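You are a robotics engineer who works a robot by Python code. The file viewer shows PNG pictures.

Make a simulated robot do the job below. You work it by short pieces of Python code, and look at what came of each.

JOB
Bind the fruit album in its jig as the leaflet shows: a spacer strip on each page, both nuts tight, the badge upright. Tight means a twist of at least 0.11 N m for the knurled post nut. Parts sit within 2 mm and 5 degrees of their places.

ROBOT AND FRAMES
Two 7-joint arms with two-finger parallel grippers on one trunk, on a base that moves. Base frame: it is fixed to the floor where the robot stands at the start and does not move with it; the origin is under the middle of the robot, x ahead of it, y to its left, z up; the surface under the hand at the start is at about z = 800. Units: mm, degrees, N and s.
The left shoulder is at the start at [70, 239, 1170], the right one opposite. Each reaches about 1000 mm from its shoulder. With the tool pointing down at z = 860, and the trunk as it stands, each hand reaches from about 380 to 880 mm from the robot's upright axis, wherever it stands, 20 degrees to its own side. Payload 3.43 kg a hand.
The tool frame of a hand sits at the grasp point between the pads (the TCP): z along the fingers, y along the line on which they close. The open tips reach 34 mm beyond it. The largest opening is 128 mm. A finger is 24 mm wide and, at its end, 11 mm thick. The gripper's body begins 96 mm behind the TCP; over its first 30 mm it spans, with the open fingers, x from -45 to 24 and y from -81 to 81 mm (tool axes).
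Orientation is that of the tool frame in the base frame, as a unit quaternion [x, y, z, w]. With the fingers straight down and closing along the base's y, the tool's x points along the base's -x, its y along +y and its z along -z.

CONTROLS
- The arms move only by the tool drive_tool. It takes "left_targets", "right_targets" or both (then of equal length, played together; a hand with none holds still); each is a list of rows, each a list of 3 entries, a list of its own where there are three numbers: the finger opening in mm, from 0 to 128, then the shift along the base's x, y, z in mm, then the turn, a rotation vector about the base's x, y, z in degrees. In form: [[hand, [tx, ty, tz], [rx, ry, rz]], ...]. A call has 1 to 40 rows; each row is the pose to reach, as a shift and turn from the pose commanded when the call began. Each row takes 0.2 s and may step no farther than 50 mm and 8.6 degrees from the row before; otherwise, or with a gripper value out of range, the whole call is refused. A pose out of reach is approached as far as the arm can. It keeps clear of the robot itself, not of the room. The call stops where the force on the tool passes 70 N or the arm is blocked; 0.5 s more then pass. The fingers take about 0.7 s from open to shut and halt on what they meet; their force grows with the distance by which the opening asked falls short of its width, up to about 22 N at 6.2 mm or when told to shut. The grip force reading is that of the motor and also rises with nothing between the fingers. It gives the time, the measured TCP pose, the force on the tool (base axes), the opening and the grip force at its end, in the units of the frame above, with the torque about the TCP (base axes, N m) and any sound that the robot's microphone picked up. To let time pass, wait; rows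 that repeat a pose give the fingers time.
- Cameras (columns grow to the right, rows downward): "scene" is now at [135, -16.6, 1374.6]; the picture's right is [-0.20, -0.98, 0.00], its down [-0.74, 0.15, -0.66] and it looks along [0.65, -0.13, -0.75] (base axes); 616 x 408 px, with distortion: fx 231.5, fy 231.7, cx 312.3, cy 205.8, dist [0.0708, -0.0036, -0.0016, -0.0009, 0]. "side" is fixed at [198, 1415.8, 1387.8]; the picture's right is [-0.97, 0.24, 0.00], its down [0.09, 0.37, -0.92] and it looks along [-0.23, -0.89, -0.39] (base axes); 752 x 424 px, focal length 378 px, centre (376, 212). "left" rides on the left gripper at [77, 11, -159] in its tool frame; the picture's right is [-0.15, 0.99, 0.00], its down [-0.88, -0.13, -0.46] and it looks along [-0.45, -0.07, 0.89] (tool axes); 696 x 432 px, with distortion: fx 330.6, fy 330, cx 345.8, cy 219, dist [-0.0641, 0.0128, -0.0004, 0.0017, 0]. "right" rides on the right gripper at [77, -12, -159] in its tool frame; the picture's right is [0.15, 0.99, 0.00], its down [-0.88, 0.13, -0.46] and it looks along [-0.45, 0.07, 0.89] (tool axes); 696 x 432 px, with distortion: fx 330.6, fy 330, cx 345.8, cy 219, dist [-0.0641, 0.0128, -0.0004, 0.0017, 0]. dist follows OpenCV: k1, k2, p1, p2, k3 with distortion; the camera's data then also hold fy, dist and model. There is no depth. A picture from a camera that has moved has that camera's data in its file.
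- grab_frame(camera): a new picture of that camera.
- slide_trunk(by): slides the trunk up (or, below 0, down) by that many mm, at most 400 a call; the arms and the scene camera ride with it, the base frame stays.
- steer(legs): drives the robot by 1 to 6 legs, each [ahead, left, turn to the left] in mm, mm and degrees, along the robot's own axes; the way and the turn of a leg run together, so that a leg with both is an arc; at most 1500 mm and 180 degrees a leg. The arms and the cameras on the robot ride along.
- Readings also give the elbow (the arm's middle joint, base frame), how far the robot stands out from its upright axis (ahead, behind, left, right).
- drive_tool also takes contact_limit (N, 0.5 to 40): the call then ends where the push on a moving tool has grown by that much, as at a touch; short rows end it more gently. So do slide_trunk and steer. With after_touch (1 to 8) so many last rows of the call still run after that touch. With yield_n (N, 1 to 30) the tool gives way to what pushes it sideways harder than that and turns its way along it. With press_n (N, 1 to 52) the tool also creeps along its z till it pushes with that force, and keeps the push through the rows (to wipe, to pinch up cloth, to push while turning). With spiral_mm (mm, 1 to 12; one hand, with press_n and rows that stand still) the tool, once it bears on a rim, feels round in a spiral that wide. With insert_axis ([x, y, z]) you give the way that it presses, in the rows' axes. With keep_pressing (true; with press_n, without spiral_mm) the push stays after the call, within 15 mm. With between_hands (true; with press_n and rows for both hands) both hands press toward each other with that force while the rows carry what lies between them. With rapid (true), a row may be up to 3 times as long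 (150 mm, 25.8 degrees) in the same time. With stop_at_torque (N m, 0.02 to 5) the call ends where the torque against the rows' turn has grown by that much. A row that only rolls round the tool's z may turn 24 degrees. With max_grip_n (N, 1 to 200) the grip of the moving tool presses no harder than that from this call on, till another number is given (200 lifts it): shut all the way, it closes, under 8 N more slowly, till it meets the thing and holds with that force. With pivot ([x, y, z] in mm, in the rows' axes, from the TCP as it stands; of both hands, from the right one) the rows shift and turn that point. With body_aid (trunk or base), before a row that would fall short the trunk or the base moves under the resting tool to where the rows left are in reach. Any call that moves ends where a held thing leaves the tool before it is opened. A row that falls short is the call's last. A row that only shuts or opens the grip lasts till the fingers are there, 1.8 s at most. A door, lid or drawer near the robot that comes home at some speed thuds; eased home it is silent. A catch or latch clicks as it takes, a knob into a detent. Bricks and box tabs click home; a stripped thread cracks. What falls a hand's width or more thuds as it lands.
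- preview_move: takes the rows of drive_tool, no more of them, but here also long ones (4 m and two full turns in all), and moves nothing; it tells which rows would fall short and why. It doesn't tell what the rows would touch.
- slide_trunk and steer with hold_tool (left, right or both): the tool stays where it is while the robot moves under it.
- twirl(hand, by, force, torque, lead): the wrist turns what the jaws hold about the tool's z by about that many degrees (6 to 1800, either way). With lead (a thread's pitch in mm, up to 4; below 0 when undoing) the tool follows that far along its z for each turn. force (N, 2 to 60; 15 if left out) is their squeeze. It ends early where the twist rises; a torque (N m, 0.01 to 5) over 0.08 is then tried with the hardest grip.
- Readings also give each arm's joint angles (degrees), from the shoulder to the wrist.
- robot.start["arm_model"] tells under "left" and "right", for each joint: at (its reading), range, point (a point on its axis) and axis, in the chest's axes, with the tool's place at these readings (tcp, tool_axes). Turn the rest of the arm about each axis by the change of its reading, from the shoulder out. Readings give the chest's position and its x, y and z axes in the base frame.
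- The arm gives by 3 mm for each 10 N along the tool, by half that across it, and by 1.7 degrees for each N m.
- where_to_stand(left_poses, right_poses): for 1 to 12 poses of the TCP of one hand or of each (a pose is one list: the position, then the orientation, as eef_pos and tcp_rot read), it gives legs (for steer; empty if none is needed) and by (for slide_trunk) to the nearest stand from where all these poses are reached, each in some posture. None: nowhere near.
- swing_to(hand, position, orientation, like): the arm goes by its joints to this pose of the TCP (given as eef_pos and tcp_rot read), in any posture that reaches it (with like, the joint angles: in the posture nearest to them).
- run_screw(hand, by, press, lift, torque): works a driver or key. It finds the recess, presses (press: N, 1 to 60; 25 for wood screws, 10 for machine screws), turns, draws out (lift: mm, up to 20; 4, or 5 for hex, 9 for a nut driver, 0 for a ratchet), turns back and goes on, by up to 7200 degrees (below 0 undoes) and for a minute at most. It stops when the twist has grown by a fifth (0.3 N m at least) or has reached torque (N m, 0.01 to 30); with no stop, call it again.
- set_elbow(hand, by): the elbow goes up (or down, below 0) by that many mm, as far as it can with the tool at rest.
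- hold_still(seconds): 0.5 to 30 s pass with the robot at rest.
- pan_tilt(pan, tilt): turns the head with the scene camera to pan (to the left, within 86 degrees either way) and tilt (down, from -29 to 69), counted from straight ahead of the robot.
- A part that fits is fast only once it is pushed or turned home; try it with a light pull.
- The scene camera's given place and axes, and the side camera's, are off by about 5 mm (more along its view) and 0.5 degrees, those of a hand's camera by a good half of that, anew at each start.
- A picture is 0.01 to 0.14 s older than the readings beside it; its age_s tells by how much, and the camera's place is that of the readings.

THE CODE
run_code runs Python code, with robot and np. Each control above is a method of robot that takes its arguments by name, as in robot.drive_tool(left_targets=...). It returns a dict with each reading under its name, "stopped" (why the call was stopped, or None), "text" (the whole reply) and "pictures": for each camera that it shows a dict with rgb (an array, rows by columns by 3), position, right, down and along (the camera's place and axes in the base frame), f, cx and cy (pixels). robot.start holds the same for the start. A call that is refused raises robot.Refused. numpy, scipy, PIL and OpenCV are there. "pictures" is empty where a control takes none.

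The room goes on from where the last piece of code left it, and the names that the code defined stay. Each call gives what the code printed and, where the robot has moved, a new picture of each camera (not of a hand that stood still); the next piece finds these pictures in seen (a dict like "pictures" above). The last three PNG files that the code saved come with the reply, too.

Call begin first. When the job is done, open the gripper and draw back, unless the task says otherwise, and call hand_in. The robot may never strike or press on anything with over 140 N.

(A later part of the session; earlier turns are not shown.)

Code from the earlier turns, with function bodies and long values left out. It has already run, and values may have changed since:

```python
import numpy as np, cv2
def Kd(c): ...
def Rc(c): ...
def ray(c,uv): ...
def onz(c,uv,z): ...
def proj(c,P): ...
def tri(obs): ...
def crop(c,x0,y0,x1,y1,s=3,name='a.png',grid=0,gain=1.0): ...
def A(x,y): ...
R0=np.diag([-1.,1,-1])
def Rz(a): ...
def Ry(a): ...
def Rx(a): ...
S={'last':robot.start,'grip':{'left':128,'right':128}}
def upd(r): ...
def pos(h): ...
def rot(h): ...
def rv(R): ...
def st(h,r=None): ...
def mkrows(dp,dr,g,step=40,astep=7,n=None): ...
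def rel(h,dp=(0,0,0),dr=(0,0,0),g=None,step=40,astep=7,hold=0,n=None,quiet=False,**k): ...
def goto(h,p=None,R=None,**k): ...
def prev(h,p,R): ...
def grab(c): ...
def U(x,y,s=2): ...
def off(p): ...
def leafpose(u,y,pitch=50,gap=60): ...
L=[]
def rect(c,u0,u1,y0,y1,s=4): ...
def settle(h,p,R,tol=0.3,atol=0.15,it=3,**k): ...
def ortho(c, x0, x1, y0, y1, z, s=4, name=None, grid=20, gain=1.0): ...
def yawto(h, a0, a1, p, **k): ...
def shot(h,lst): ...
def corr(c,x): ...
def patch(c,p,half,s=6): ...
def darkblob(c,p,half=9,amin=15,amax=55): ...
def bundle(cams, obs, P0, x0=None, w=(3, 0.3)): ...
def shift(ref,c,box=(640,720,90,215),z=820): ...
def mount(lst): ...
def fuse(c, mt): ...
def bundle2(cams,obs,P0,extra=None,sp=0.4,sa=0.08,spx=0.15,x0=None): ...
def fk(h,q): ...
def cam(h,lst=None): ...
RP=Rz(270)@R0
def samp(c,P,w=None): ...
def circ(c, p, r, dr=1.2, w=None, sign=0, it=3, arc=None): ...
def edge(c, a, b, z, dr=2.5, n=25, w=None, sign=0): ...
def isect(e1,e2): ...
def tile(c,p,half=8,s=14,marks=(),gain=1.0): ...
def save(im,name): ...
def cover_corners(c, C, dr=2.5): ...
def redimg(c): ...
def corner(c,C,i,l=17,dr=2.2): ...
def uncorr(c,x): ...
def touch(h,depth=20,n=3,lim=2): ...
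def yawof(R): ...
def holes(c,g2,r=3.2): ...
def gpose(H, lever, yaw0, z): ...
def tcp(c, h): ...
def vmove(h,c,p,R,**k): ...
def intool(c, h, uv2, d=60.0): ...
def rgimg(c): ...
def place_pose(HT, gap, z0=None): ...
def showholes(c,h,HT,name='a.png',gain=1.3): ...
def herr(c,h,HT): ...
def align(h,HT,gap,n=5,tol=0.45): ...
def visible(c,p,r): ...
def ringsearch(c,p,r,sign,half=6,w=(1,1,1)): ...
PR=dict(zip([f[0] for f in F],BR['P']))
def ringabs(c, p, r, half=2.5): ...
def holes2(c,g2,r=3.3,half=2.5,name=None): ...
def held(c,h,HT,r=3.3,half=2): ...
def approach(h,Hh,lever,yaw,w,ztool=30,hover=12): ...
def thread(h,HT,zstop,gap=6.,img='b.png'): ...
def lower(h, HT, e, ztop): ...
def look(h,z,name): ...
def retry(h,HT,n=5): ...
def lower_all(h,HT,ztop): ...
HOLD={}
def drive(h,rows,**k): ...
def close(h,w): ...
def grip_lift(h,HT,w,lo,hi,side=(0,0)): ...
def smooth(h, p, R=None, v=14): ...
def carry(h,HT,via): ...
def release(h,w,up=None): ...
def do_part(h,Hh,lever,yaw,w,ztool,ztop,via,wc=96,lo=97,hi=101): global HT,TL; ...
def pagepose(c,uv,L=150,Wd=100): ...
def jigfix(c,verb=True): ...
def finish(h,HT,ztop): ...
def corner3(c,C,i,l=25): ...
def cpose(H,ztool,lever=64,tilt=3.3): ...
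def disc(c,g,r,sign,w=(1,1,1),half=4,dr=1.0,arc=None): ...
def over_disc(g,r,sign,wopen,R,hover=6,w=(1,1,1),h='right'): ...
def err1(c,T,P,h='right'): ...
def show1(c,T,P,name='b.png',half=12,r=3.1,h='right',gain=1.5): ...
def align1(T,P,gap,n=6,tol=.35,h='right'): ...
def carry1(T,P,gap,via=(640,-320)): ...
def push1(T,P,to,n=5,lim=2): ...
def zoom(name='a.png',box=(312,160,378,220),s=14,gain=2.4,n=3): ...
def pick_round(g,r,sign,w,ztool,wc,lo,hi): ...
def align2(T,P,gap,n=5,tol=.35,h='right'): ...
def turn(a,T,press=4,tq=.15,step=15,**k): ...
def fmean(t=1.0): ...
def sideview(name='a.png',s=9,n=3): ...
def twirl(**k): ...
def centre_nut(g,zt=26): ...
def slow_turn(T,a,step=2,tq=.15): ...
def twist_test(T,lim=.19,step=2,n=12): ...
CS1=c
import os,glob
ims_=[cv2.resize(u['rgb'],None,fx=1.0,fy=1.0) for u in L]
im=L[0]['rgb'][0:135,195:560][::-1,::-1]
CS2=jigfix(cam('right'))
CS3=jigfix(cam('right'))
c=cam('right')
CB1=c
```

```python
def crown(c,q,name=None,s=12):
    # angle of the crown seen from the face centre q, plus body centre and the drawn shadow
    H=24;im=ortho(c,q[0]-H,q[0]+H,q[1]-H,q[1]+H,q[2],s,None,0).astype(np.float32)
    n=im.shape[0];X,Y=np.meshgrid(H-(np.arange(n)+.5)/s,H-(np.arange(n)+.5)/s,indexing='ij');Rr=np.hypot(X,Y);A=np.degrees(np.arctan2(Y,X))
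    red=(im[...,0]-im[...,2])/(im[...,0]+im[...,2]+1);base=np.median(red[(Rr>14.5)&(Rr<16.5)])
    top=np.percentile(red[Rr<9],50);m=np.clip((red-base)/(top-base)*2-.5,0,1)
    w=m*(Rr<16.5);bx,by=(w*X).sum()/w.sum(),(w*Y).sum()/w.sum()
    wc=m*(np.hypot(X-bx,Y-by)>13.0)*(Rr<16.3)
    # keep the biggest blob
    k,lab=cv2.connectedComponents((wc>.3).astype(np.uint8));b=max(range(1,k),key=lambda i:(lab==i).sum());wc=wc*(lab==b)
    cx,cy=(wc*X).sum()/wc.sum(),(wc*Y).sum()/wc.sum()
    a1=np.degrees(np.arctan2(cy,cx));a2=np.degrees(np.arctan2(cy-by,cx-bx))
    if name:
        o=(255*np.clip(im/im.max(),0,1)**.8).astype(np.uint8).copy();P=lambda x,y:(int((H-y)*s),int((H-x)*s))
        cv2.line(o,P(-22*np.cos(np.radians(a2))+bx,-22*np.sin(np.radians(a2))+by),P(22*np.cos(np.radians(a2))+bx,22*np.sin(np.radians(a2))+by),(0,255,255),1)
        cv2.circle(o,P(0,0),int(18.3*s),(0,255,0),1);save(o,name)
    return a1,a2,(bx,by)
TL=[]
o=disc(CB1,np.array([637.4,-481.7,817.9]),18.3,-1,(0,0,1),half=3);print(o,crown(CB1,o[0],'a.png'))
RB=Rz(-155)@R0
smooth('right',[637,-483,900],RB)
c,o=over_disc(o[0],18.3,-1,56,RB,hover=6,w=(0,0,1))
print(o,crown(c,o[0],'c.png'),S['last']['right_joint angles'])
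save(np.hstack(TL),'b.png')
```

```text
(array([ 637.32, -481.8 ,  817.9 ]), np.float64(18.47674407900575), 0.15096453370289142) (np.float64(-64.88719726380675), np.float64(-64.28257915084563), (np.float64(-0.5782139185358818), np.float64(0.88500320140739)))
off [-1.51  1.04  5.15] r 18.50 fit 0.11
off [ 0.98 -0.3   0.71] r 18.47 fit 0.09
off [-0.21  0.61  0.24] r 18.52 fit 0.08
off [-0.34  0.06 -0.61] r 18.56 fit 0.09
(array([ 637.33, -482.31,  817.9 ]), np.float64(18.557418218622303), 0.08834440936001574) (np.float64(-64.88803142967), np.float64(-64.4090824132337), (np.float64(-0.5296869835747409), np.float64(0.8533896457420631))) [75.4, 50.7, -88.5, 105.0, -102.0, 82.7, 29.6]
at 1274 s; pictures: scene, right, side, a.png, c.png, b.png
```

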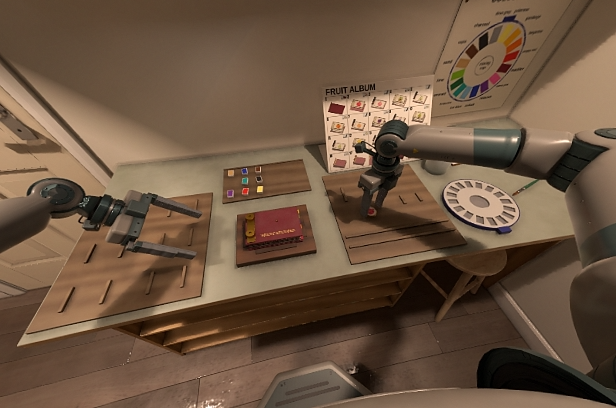

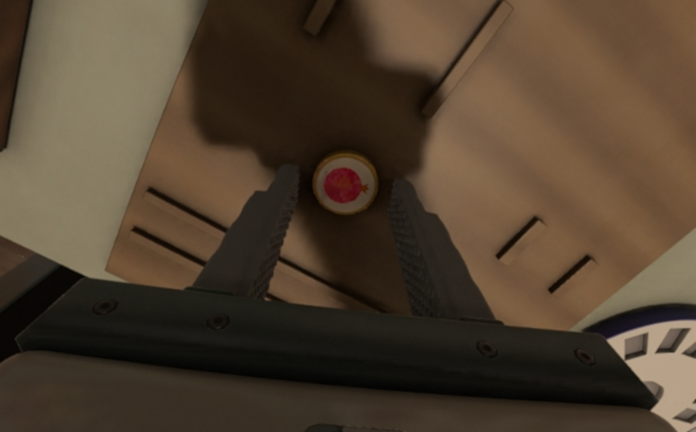

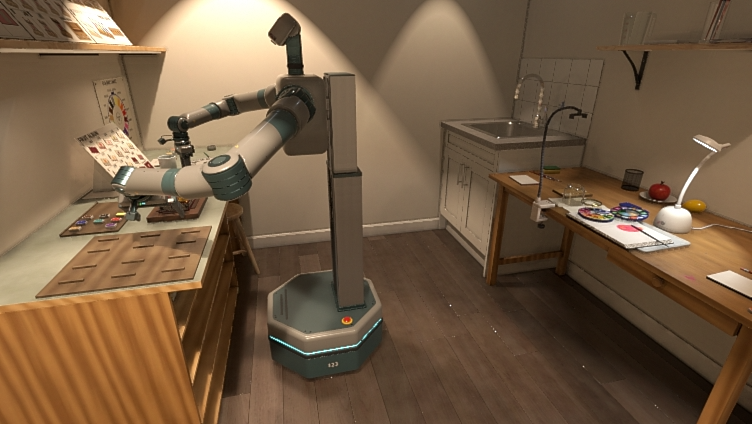

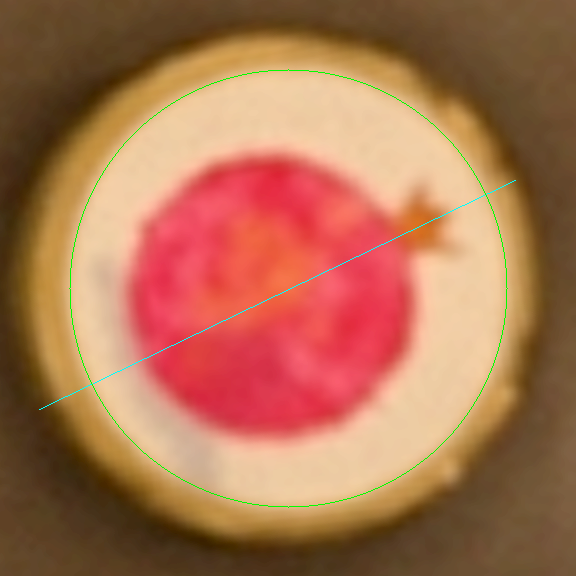

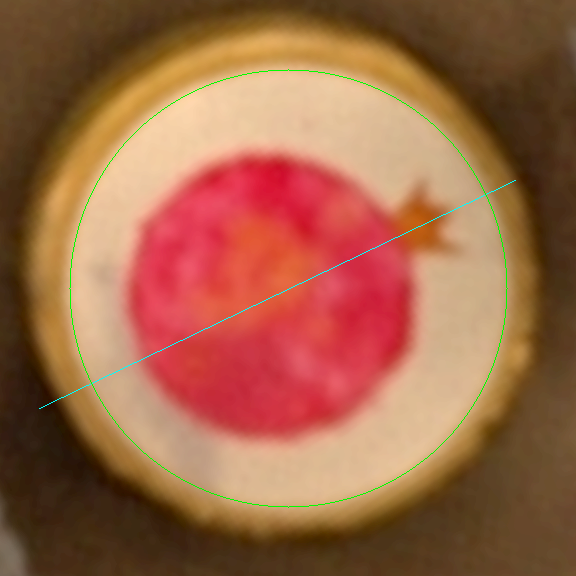

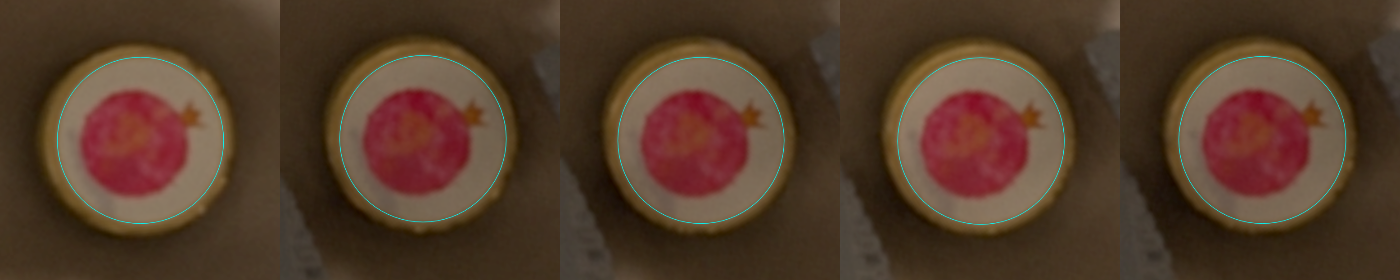

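```python
TL=[]
BT=pick_round(o[0],18.5,-1,(0,0,1),26.5,35,37,45)
c=cam('right');p0,Rt=tcp(c,'right');o=disc(c,p0+Rt@BT,18.5,-1,(0,0,1),half=2);print(o,crown(c,o[0],'c.png'),'yaw',rv(Rt@R0.T))
save(np.hstack(TL),'b.png')
```

```text
in tool [ 0.13  0.07 39.39] (np.float64(18.539185885211428), 0.06655804268419686)
in tool [ 0.07 -0.49 29.33] (np.float64(18.6566464061449), 0.07677552049135758)
in tool [-0.06 -0.26 25.36] (np.float64(18.51952180910624), 0.11347476355816996)
in tool [-0.2   0.19 25.41] (np.float64(18.50256491688611), 0.10237565875916797)
right t=1279.4 p [ 637.3 -481.5  844.7] rv [  -0.     -0.32 -155.04] F [ 0.4 -0.1  0. ] T [ 0.    0.02 -0.01] w 40.9 gf 21.5 stop: None
held [-0.22 -0.3  26.55] (np.float64(18.57649063633754), 0.10617465914760855)
right t=1280.8 p [ 636.8 -482.5  865. ] rv [  -0.     -0.32 -154.93] F [ 0.3 -0.8 -0.2] T [0.   0.01 0.02] w 40.9 gf 22.0 stop: None
lifted [-0.21 -0.33 26.55] (np.float64(18.579168105801298), 0.08012450257917728)
(array([ 636.13, -482.4 ,  838.  ]), np.float64(18.562466045794146), 0.1117738539255799) (np.float64(-64.9276224985649), np.float64(-64.21309480651759), (np.float64(-0.610752079364281), np.float64(0.8901420477417206))) yaw [  -0.01   -0.29 -155.03]
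at 1281 s; pictures: scene, right, side, c.png, b.png
```

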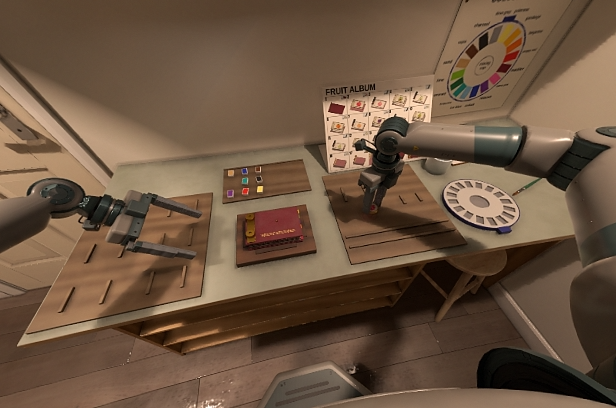

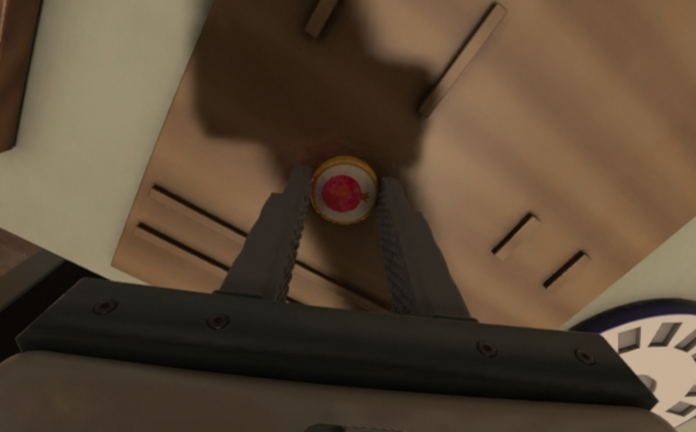

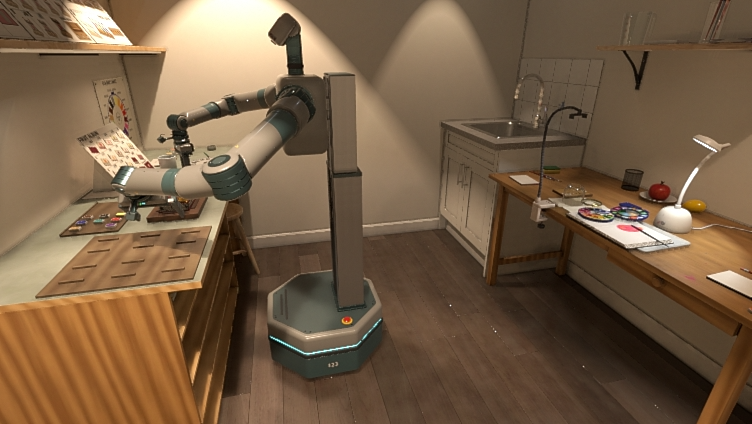

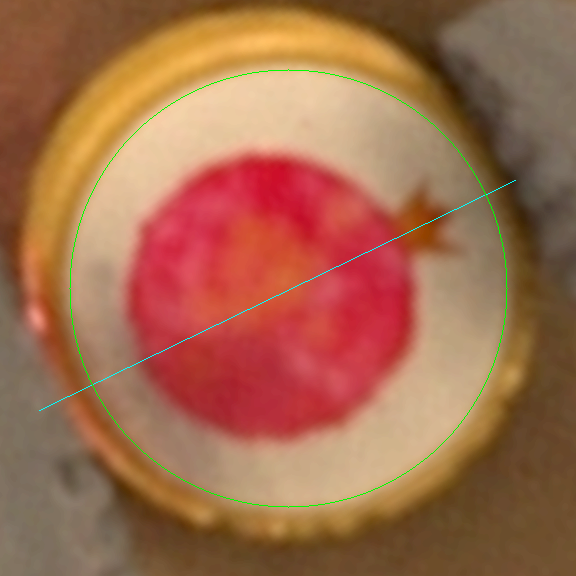

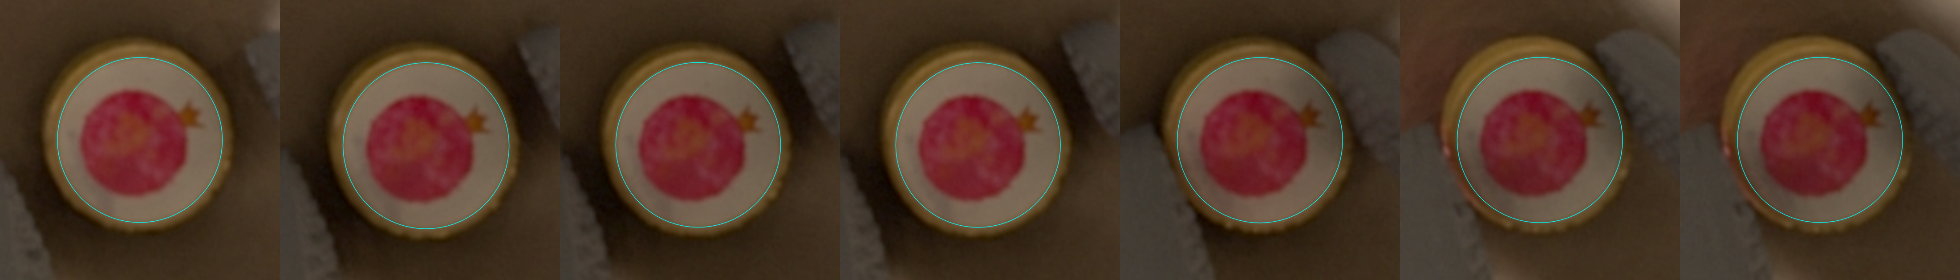

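```python
def nuts(c):
    return np.array([disc(c,np.array(g),3.3,1,(1,1,1),half=3)[0] for g in ([589.2,-94.9,877.5],[649.1,-95.6,877.5])])
TL=[]
ST=[[625.65,-171.9],[625.8,-172.15],[625.6,-171.7]]
for u,s_ in zip((CS1,CS2),ST):
    n_=nuts(u);print(n_[:,:2].round(2).tolist(),np.linalg.norm(n_[1]-n_[0]),'stud-mid',np.array(s_)-n_.mean(0)[:2])
RF=Rz(-90.8)@R0
smooth('right',[636,-480,935],None,14)
smooth('right',[630,-400,935],RF,14)
smooth('right',[625.7,-172,935],RF,18)
smooth('right',[625.7,-172,910],RF,6)
c=jigfix(cam('right'));n_=nuts(c);print(n_,np.linalg.norm(n_[1]-n_[0]))
p0,Rt=tcp(c,'right');o=disc(c,p0+Rt@BT,18.5,-1,(0,0,1),half=2);print(o,crown(c,o[0],'c.png'),(o[0]-p0)@Rt)
save(np.hstack(TL),'b.png');sideview()
```

```text
[[588.81, -95.23], [648.74, -96.15]] 59.94111743303002 stud-mid [  6.88 -76.21]
[[588.52, -95.09], [649.01, -95.92]] 60.49350231067399 stud-mid [  7.04 -76.65]
  jig dx -0.88 dy 0.00 n 0 scat [0.09, 0.06]
[[588.77 -96.22 877.5 ]
 [648.76 -97.07 877.5 ]] 59.997489791181735
(array([ 627.07, -171.68,  880.28]), np.float64(18.541287944179476), 0.07641877841652077) (np.float64(4.972965515561389), np.float64(6.926365904868822), (np.float64(0.7060503599571488), np.float64(-0.3943519825317957))) [-0.15 -0.26 26.55]
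at 1295 s; pictures: scene, right, side, c.png, b.png, a.png
```

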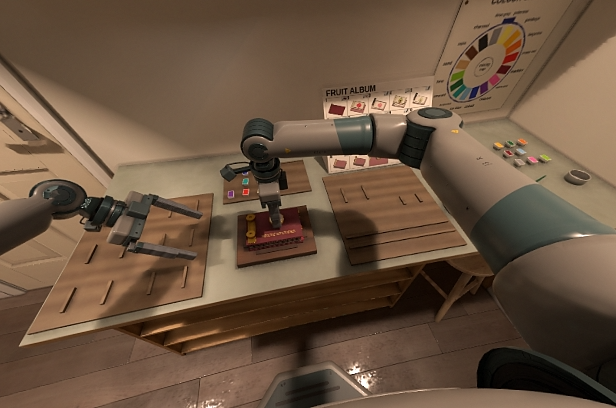

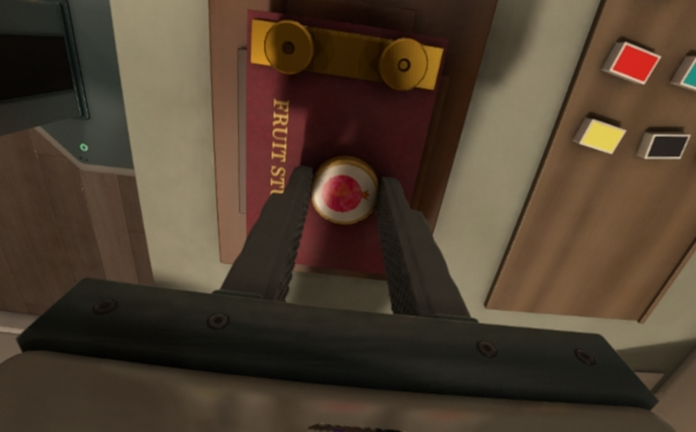

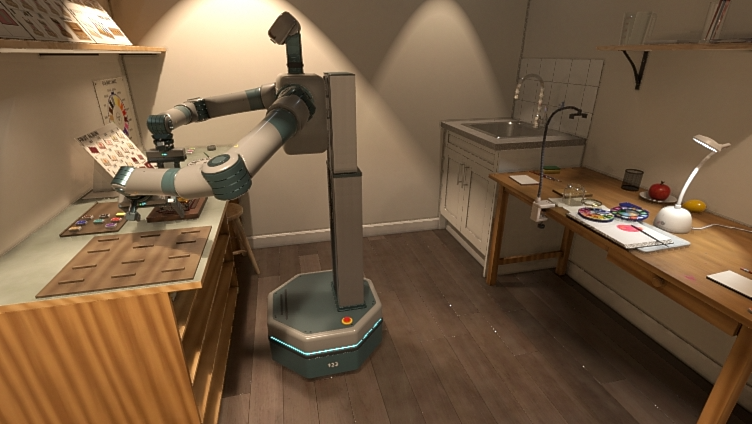

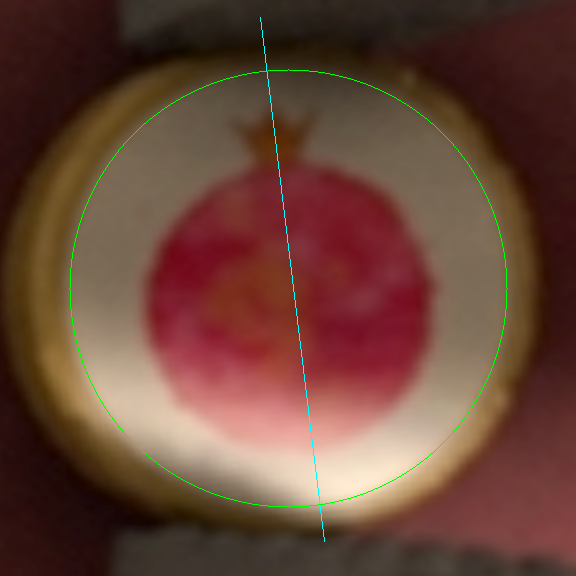

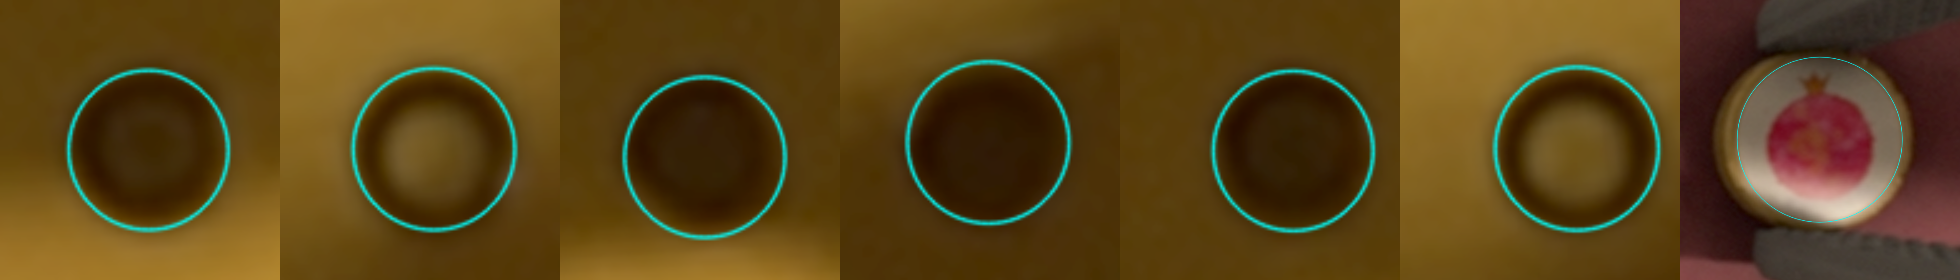

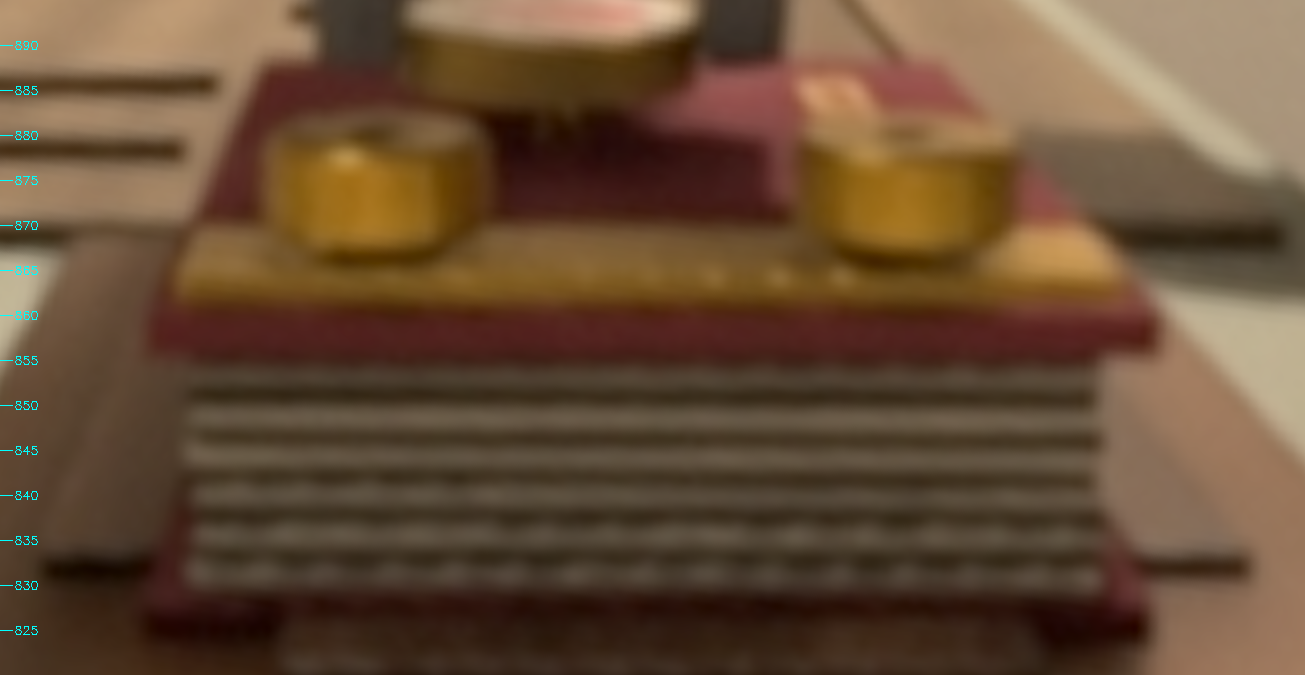

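```python
st('right')
SOFF=np.array([6.95,-76.4])
def berr(verb=True,name=None):
    global BT
    c=jigfix(cam('right'),False);n_=nuts(c);p0,Rt=tcp(c,'right');o=disc(c,p0+Rt@BT,18.5,-1,(0,0,1),half=2)
    d=n_[1]-n_[0];ay=np.degrees(np.arctan2(d[1],d[0]));a=crown(c,o[0],name)
    e=np.r_[o[0][:2]-(n_.mean(0)[:2]+SOFF),o[0][2]-871.4]
    if verb: print('err',e,'crown-album %.1f'%(a[0]-ay),'album %.2f'%ay,'d %.2f r %.2f'%(np.linalg.norm(d),o[1]),'tool',rv(Rt@R0.T),(o[0]-p0)@Rt)
    return c,e,a[0]-ay
rel('right',(0,0,2),(0,0,-5.7),astep=2,hold=3)
TL=[]
c,e,a=berr()
robot.hold_still(seconds=2)
c,e,a=berr(name='c.png')
cum=np.zeros(2);bs=[]
for k in range(5):
    bs.append(e[:2]-cum)
    if k and np.linalg.norm(e[:2])<.45 and abs(e[2]-7.5)<1.3: break
    d=-(.5*np.mean(bs,0)+.5*bs[-1])-cum;cum+=d
    rel('right',(d[0],d[1],0 if abs(e[2]-7.5)<.9 else 7.5-e[2]),hold=2,quiet=True)
    c,e,a=berr(name='c.png')
sideview()
```

```text
right t=1295.0 p [ 626.7 -170.7  906.7] rv [ -0.13  -0.13 -90.97] F [-0.4 -0.2 -0.2] T [0.   0.02 0.02] w 40.8 gf 21.3 stop: None
right t=1296.2 p [ 627.  -169.7  909.6] rv [ -0.13  -0.   -96.65] F [0.3 0.3 0.4] T [-0.01  0.   -0.02] w 40.8 gf 21.7 stop: None
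err [ 2.13  1.79 11.32] crown-album 0.2 album -0.82 d 60.09 r 18.57 tool [ -0.08   0.05 -96.71] [-0.14 -0.23 26.55]
err [ 2.09  1.79 11.36] crown-album 0.4 album -0.85 d 60.09 r 18.55 tool [ -0.08   0.05 -96.7 ] [-0.15 -0.3  26.55]
err [-0.33 -0.23  6.47] crown-album 0.4 album -0.81 d 59.96 r 18.57 tool [ -0.15  -0.01 -96.69] [-0.15 -0.28 26.55]
at 1299 s; pictures: scene, right, side, c.png, a.png
```

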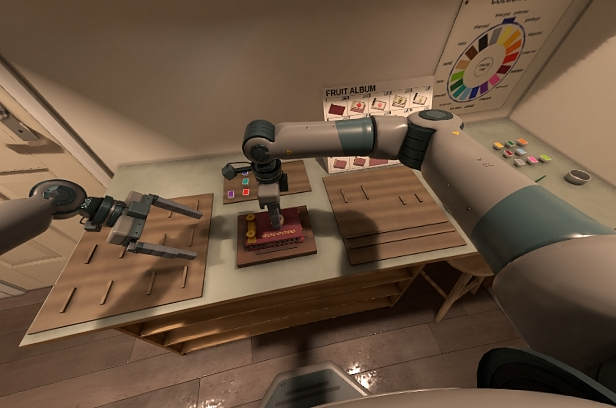

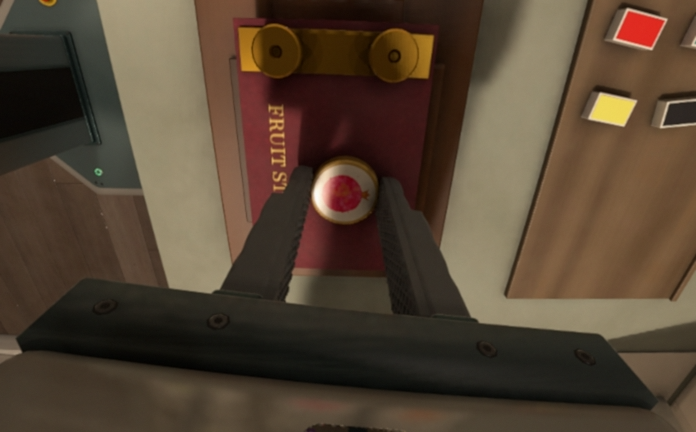

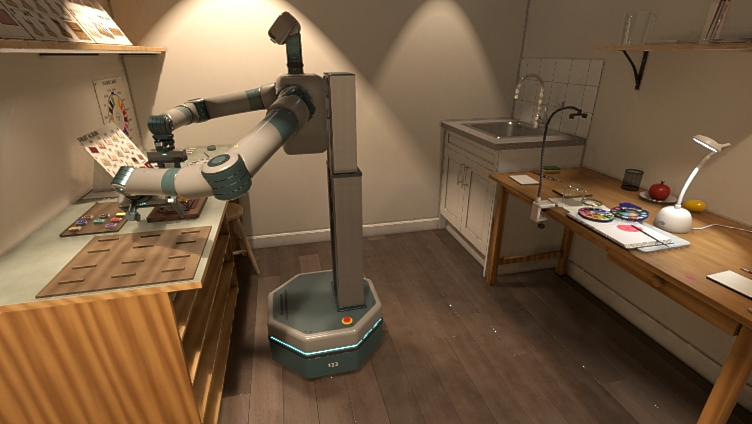

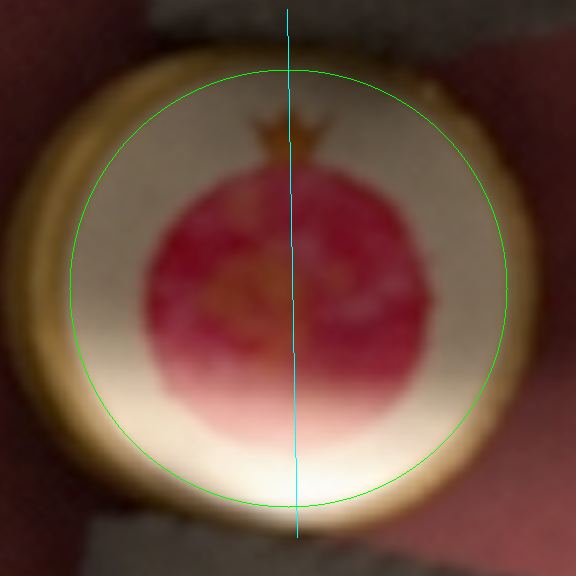

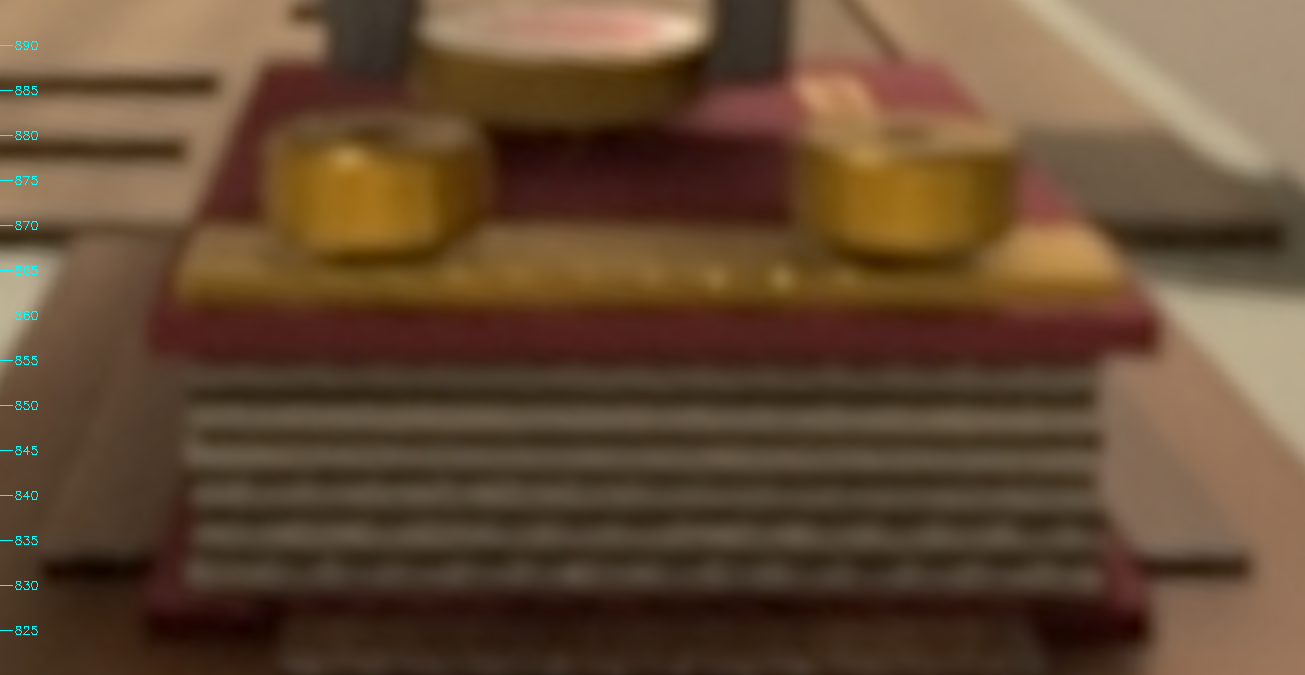

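```python
r=rel('right',(.25,.15,-7.5),step=.8,contact_limit=3,hold=1)
TL=[]
c,e,a=berr(name='c.png');sideview()
```

```text
right t=1301.3 p [ 623.8 -173.3  898.3] rv [ -0.13  -0.   -96.65] F [ 0.8 -0.1  0.1] T [ 0.02 -0.02  0.04] w 40.8 gf 21.4 stop: None
err [-0.46 -0.13  0.36] crown-album 1.3 album -0.91 d 60.26 r 18.58 tool [ -0.13   0.04 -96.66] [-0.13 -0.25 26.55]
at 1301 s; pictures: scene, right, side, c.png, a.png
```

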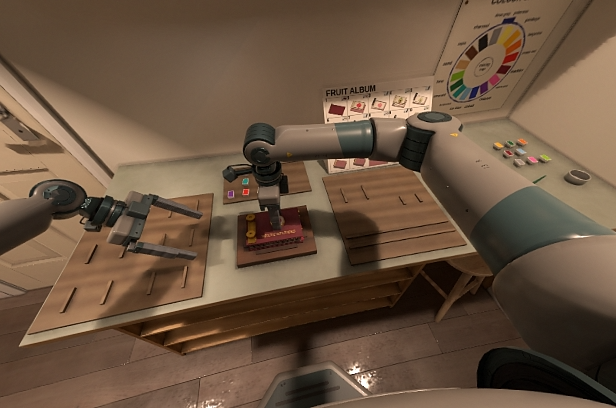

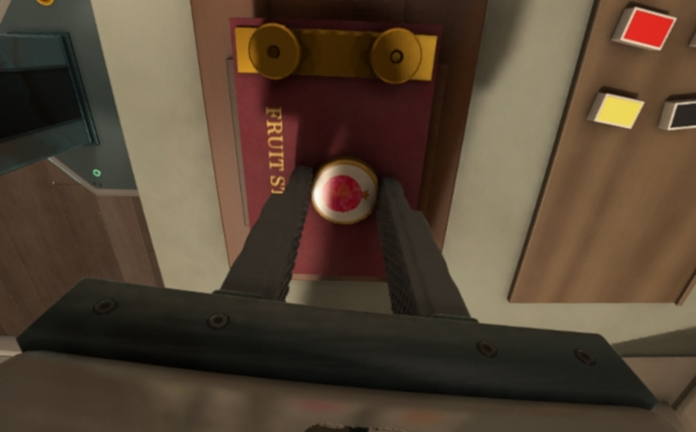

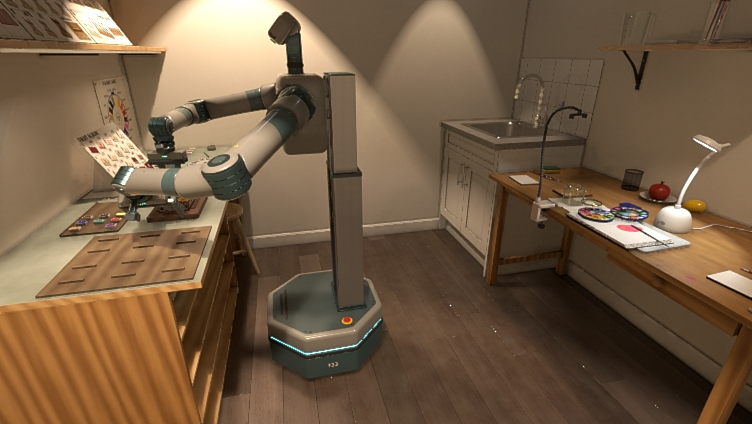

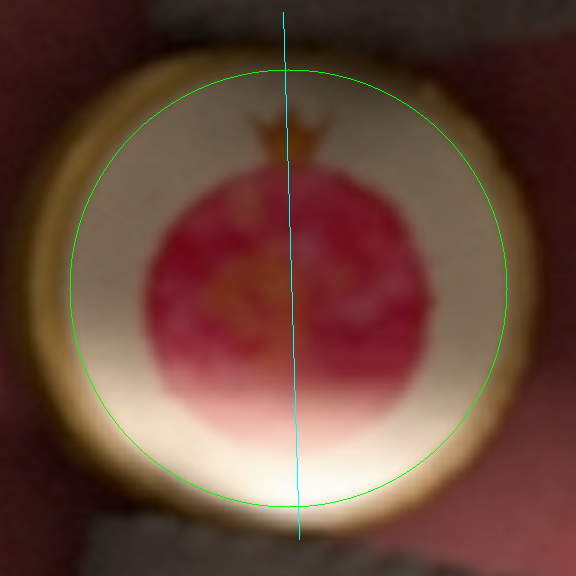

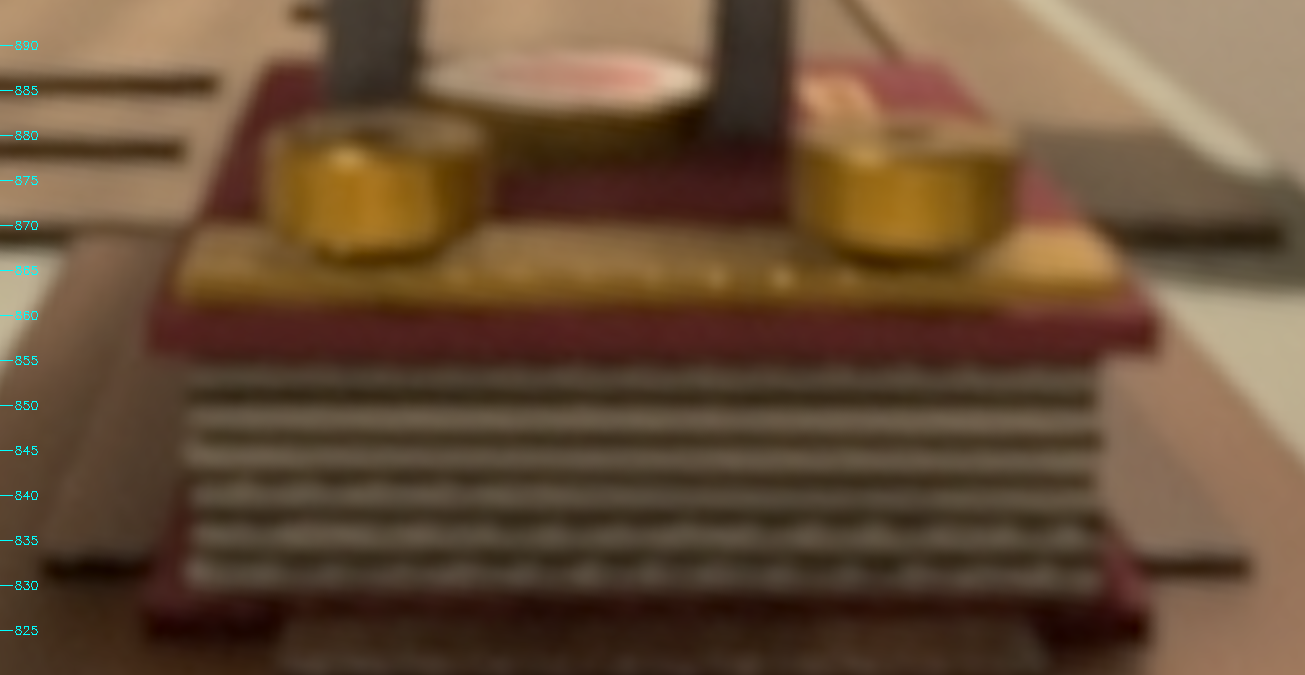

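```python
def pstep(dz):
    g=float(S['grip']['right'])
    r=upd(robot.drive_tool(right_targets=[[g,[0,0,dz/2],[0,0,0]]]+[[g,[0,0,dz],[0,0,0]]]*4))
    ex=[l for l in r['text'].split('\n') if not l.startswith(('left_','right','trunk','robot x','stands','chest','head','time_s'))]
    print(r['right_eef_pos'],'F',r['right_force'],'T',r['right_torque'],'w',r['right_grip_width'],ex,r['stopped']);return r
for k in range(8):
    r=pstep(-1)
    if r['right_force'][2]>11: break
TL=[]
c,e,a=berr(name='c.png');sideview()
```

```text
[623.7, -172.9, 898.3] F [1.1, -0.6, 2.9] T [-0.01, -0.03, -0.04] w 40.8 ['heard: snap'] None
[623.5, -173.3, 898.1] F [0.2, 0.4, 5.5] T [0.02, -0.02, -0.07] w 40.8 [] None
[623.5, -173.4, 898.0] F [2.1, 0.8, 8.5] T [0.03, 0.07, -0.06] w 40.8 [] None
[623.7, -173.5, 898.0] F [-0.3, 1.9, 8.6] T [0.05, 0.05, -0.02] w 40.8 [] None
[623.9, -173.5, 897.9] F [-2.0, 2.0, 10.6] T [0.07, 0.02, 0.01] w 40.8 [] None
[624.4, -172.6, 897.8] F [0.4, 1.1, 13.3] T [0.0, 0.04, 0.01] w 40.8 [] None
err [-0.24 -0.14 -0.26] crown-album 0.5 album -0.84 d 60.24 r 18.56 tool [  0.14   0.12 -96.72] [-0.15 -0.32 26.55]
at 1308 s; pictures: scene, side, c.png, a.png
```

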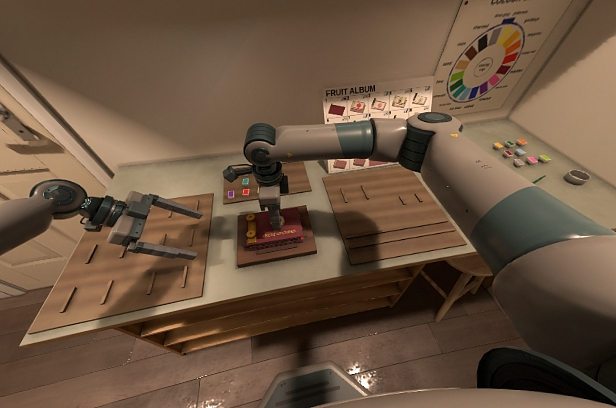

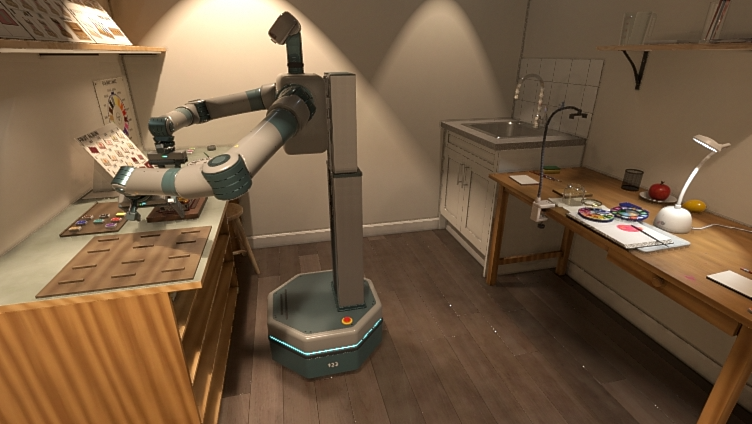

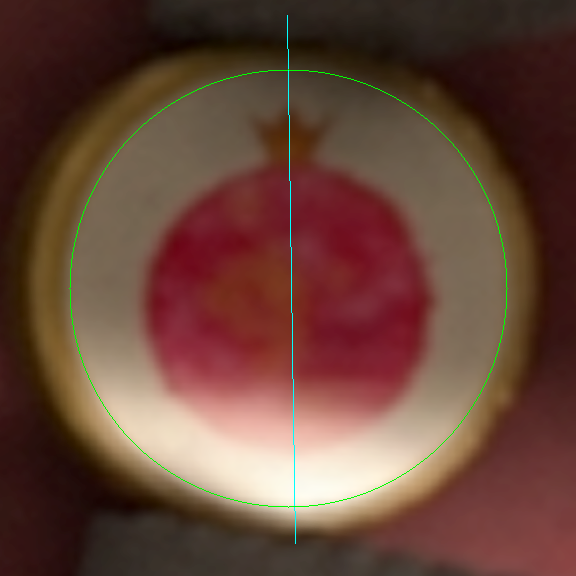

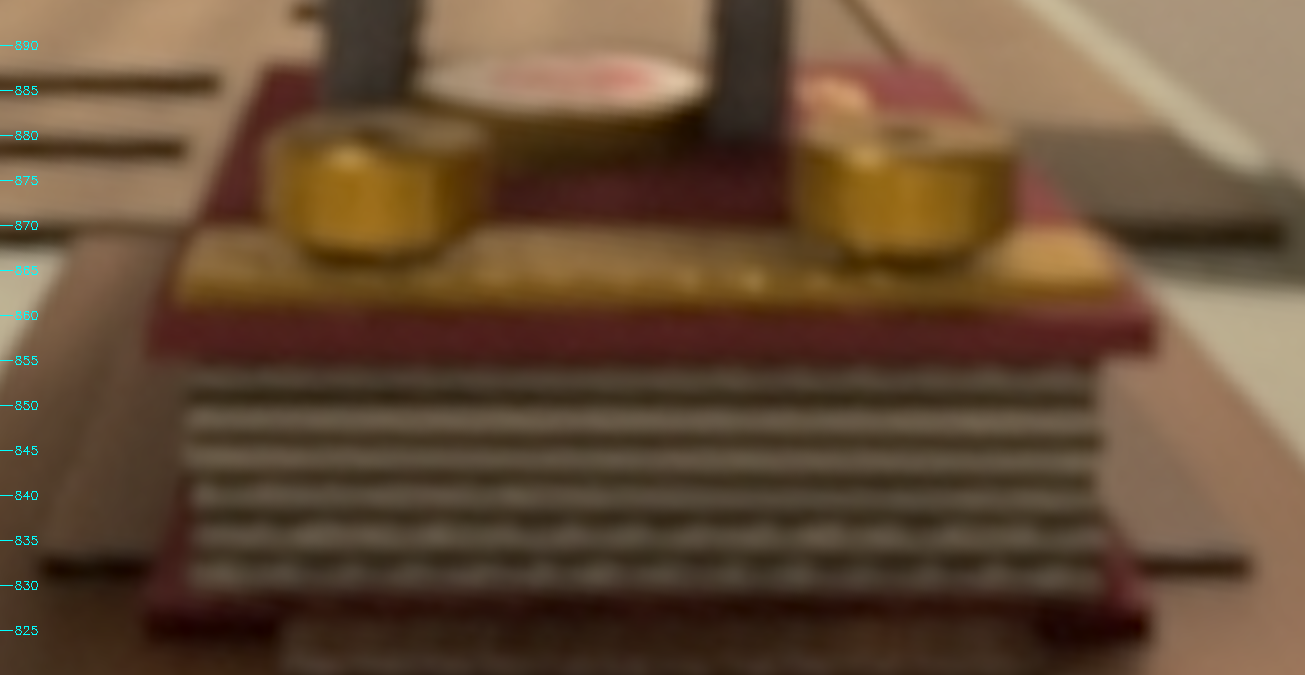

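```python
r=pstep(3)
for k in range(8):
    r=pstep(.7)
    if r['right_force'][2]<-1.3 or r['right_eef_pos'][2]>900.5: break
f=fmean(1.5)
c,e,a=berr(name='c.png');sideview()
r=pstep(f[2]*.3)
```

```text
[624.5, -172.5, 898.0] F [0.6, -0.3, 9.5] T [-0.03, 0.01, 0.03] w 40.8 [] None
[624.2, -172.7, 898.1] F [0.3, 2.8, 6.0] T [0.05, -0.02, -0.06] w 40.8 [] None
[624.1, -172.7, 898.2] F [0.3, 2.4, 4.0] T [0.05, -0.04, -0.06] w 40.8 [] None
[624.0, -172.6, 898.3] F [0.3, 0.5, 2.1] T [0.01, -0.05, 0.0] w 40.8 [] None
[624.5, -172.6, 898.3] F [0.5, -0.4, 0.2] T [0.0, -0.07, -0.03] w 40.8 [] None
[625.0, -172.7, 897.4] F [0.8, 1.4, -0.9] T [0.04, 0.02, -0.04] w 40.8 [] None
[625.0, -172.7, 897.1] F [0.9, 1.0, -1.6] T [0.05, -0.05, -0.03] w 40.8 [] None
right t=1317.2 p [ 625.  -172.7  897.1] rv [ -0.     0.13 -96.73] F [ 1.1 -0.1 -0.2] T [ 0.01 -0.05 -0.01] w 40.8 gf 21.9 stop: None
err [-0.59 -0.11 -0.43] crown-album 0.7 album -0.66 d 59.87 r 18.59 tool [ -0.1    0.12 -96.74] [-0.15 -0.23 26.55]
[625.0, -172.7, 897.1] F [0.5, -0.7, -0.8] T [0.01, -0.04, -0.01] w 40.8 [] None
at 1318 s; pictures: scene, side, c.png, a.png
```

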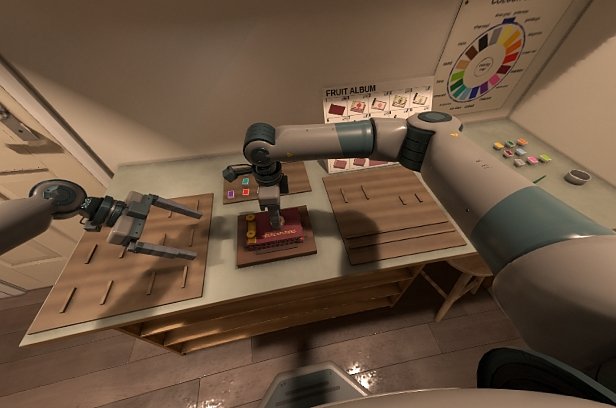

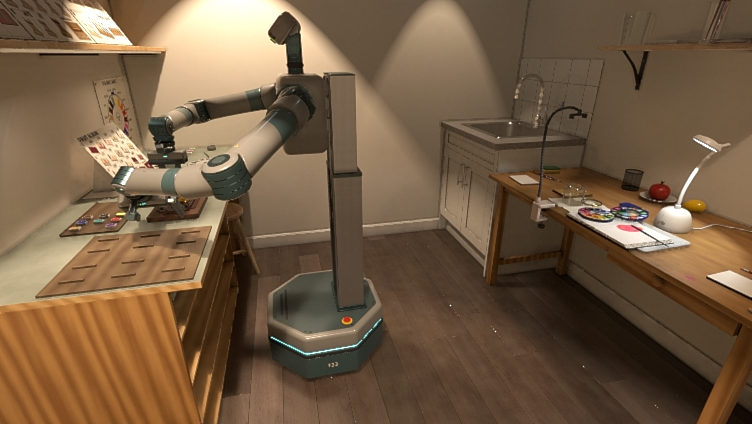

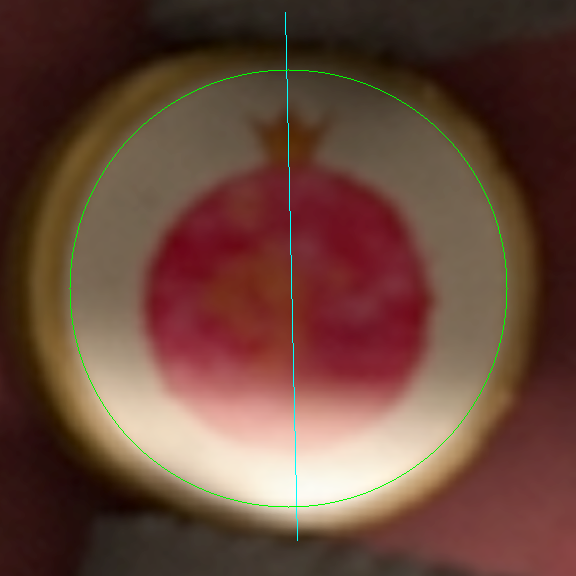

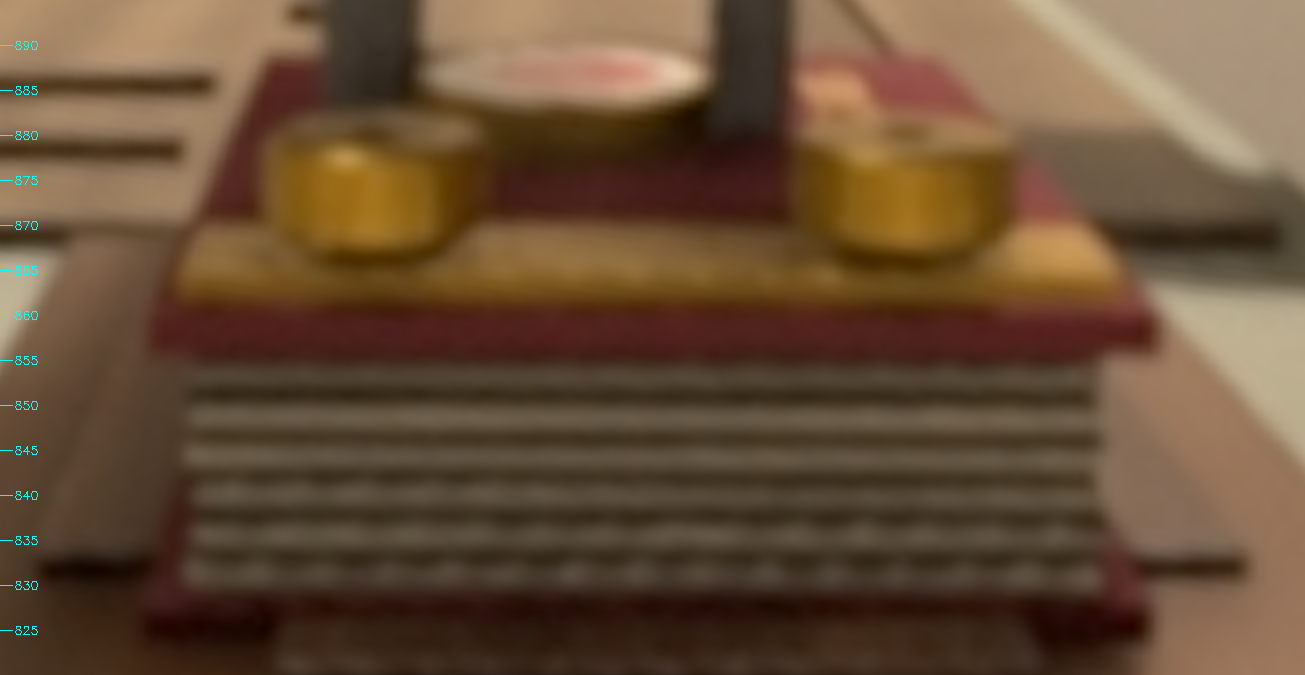

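```python
r=pstep(-1.2)
HOLD.pop('right',None)
drive('right',[[float(g),[0,0,0],[0,0,0]] for g in (39,43,47,51,56,56,56)]);st('right')
rel('right',(0,0,35),step=5,hold=1)
rel('right',(0,0,0),g=110,hold=4,quiet=True)
smooth('right',[622,-180,945],RP)
TL=[]
c=jigfix(cam('right'));n_=nuts(c);o=disc(c,np.array([625.7,-172,871.4]),18.5,-1,(0,0,1),half=3);d=n_[1]-n_[0]
print(n_,o,'badge-stud',o[0][:2]-n_.mean(0)[:2]-SOFF,'album',np.degrees(np.arctan2(d[1],d[0])),crown(c,o[0],'c.png'))
ortho(c,545,695,-260,-55,861.7,5,'b.png',10,1.3);sideview()
```

```text
[623.6, -173.1, 898.5] F [1.0, 2.5, 1.5] T [0.07, -0.07, 0.01] w 40.8 [] None
right t=1321.4 p [ 622.6 -173.7  896.2] rv [ -0.39   0.13 -96.81] F [0.6 0.3 0.2] T [-0.01  0.    0.01] w 55.9 gf 0.0 stop: None
right t=1323.3 p [ 625.5 -172.4  931.6] rv [ -0.13   0.13 -96.81] F [-0.2  0.5  0.3] T [0.01 0.   0.01] w 55.9 gf 0.0 stop: None
  jig dx -1.22 dy 0.00 n 0 scat [0.09, 0.11]
[[588.63 -95.79 877.5 ]
 [648.53 -96.36 877.5 ]] (array([ 624.91, -172.61,  871.4 ]), np.float64(18.55609668133674), 0.08697673722146486) badge-stud [-0.62 -0.13] album -0.5487293173002777 (np.float64(-1.033176024138084), np.float64(-0.03250513536430534), (np.float64(0.3828090166409383), np.float64(-0.24111952422963223)))
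at 1326 s; pictures: scene, right, side, c.png, b.png, a.png
```

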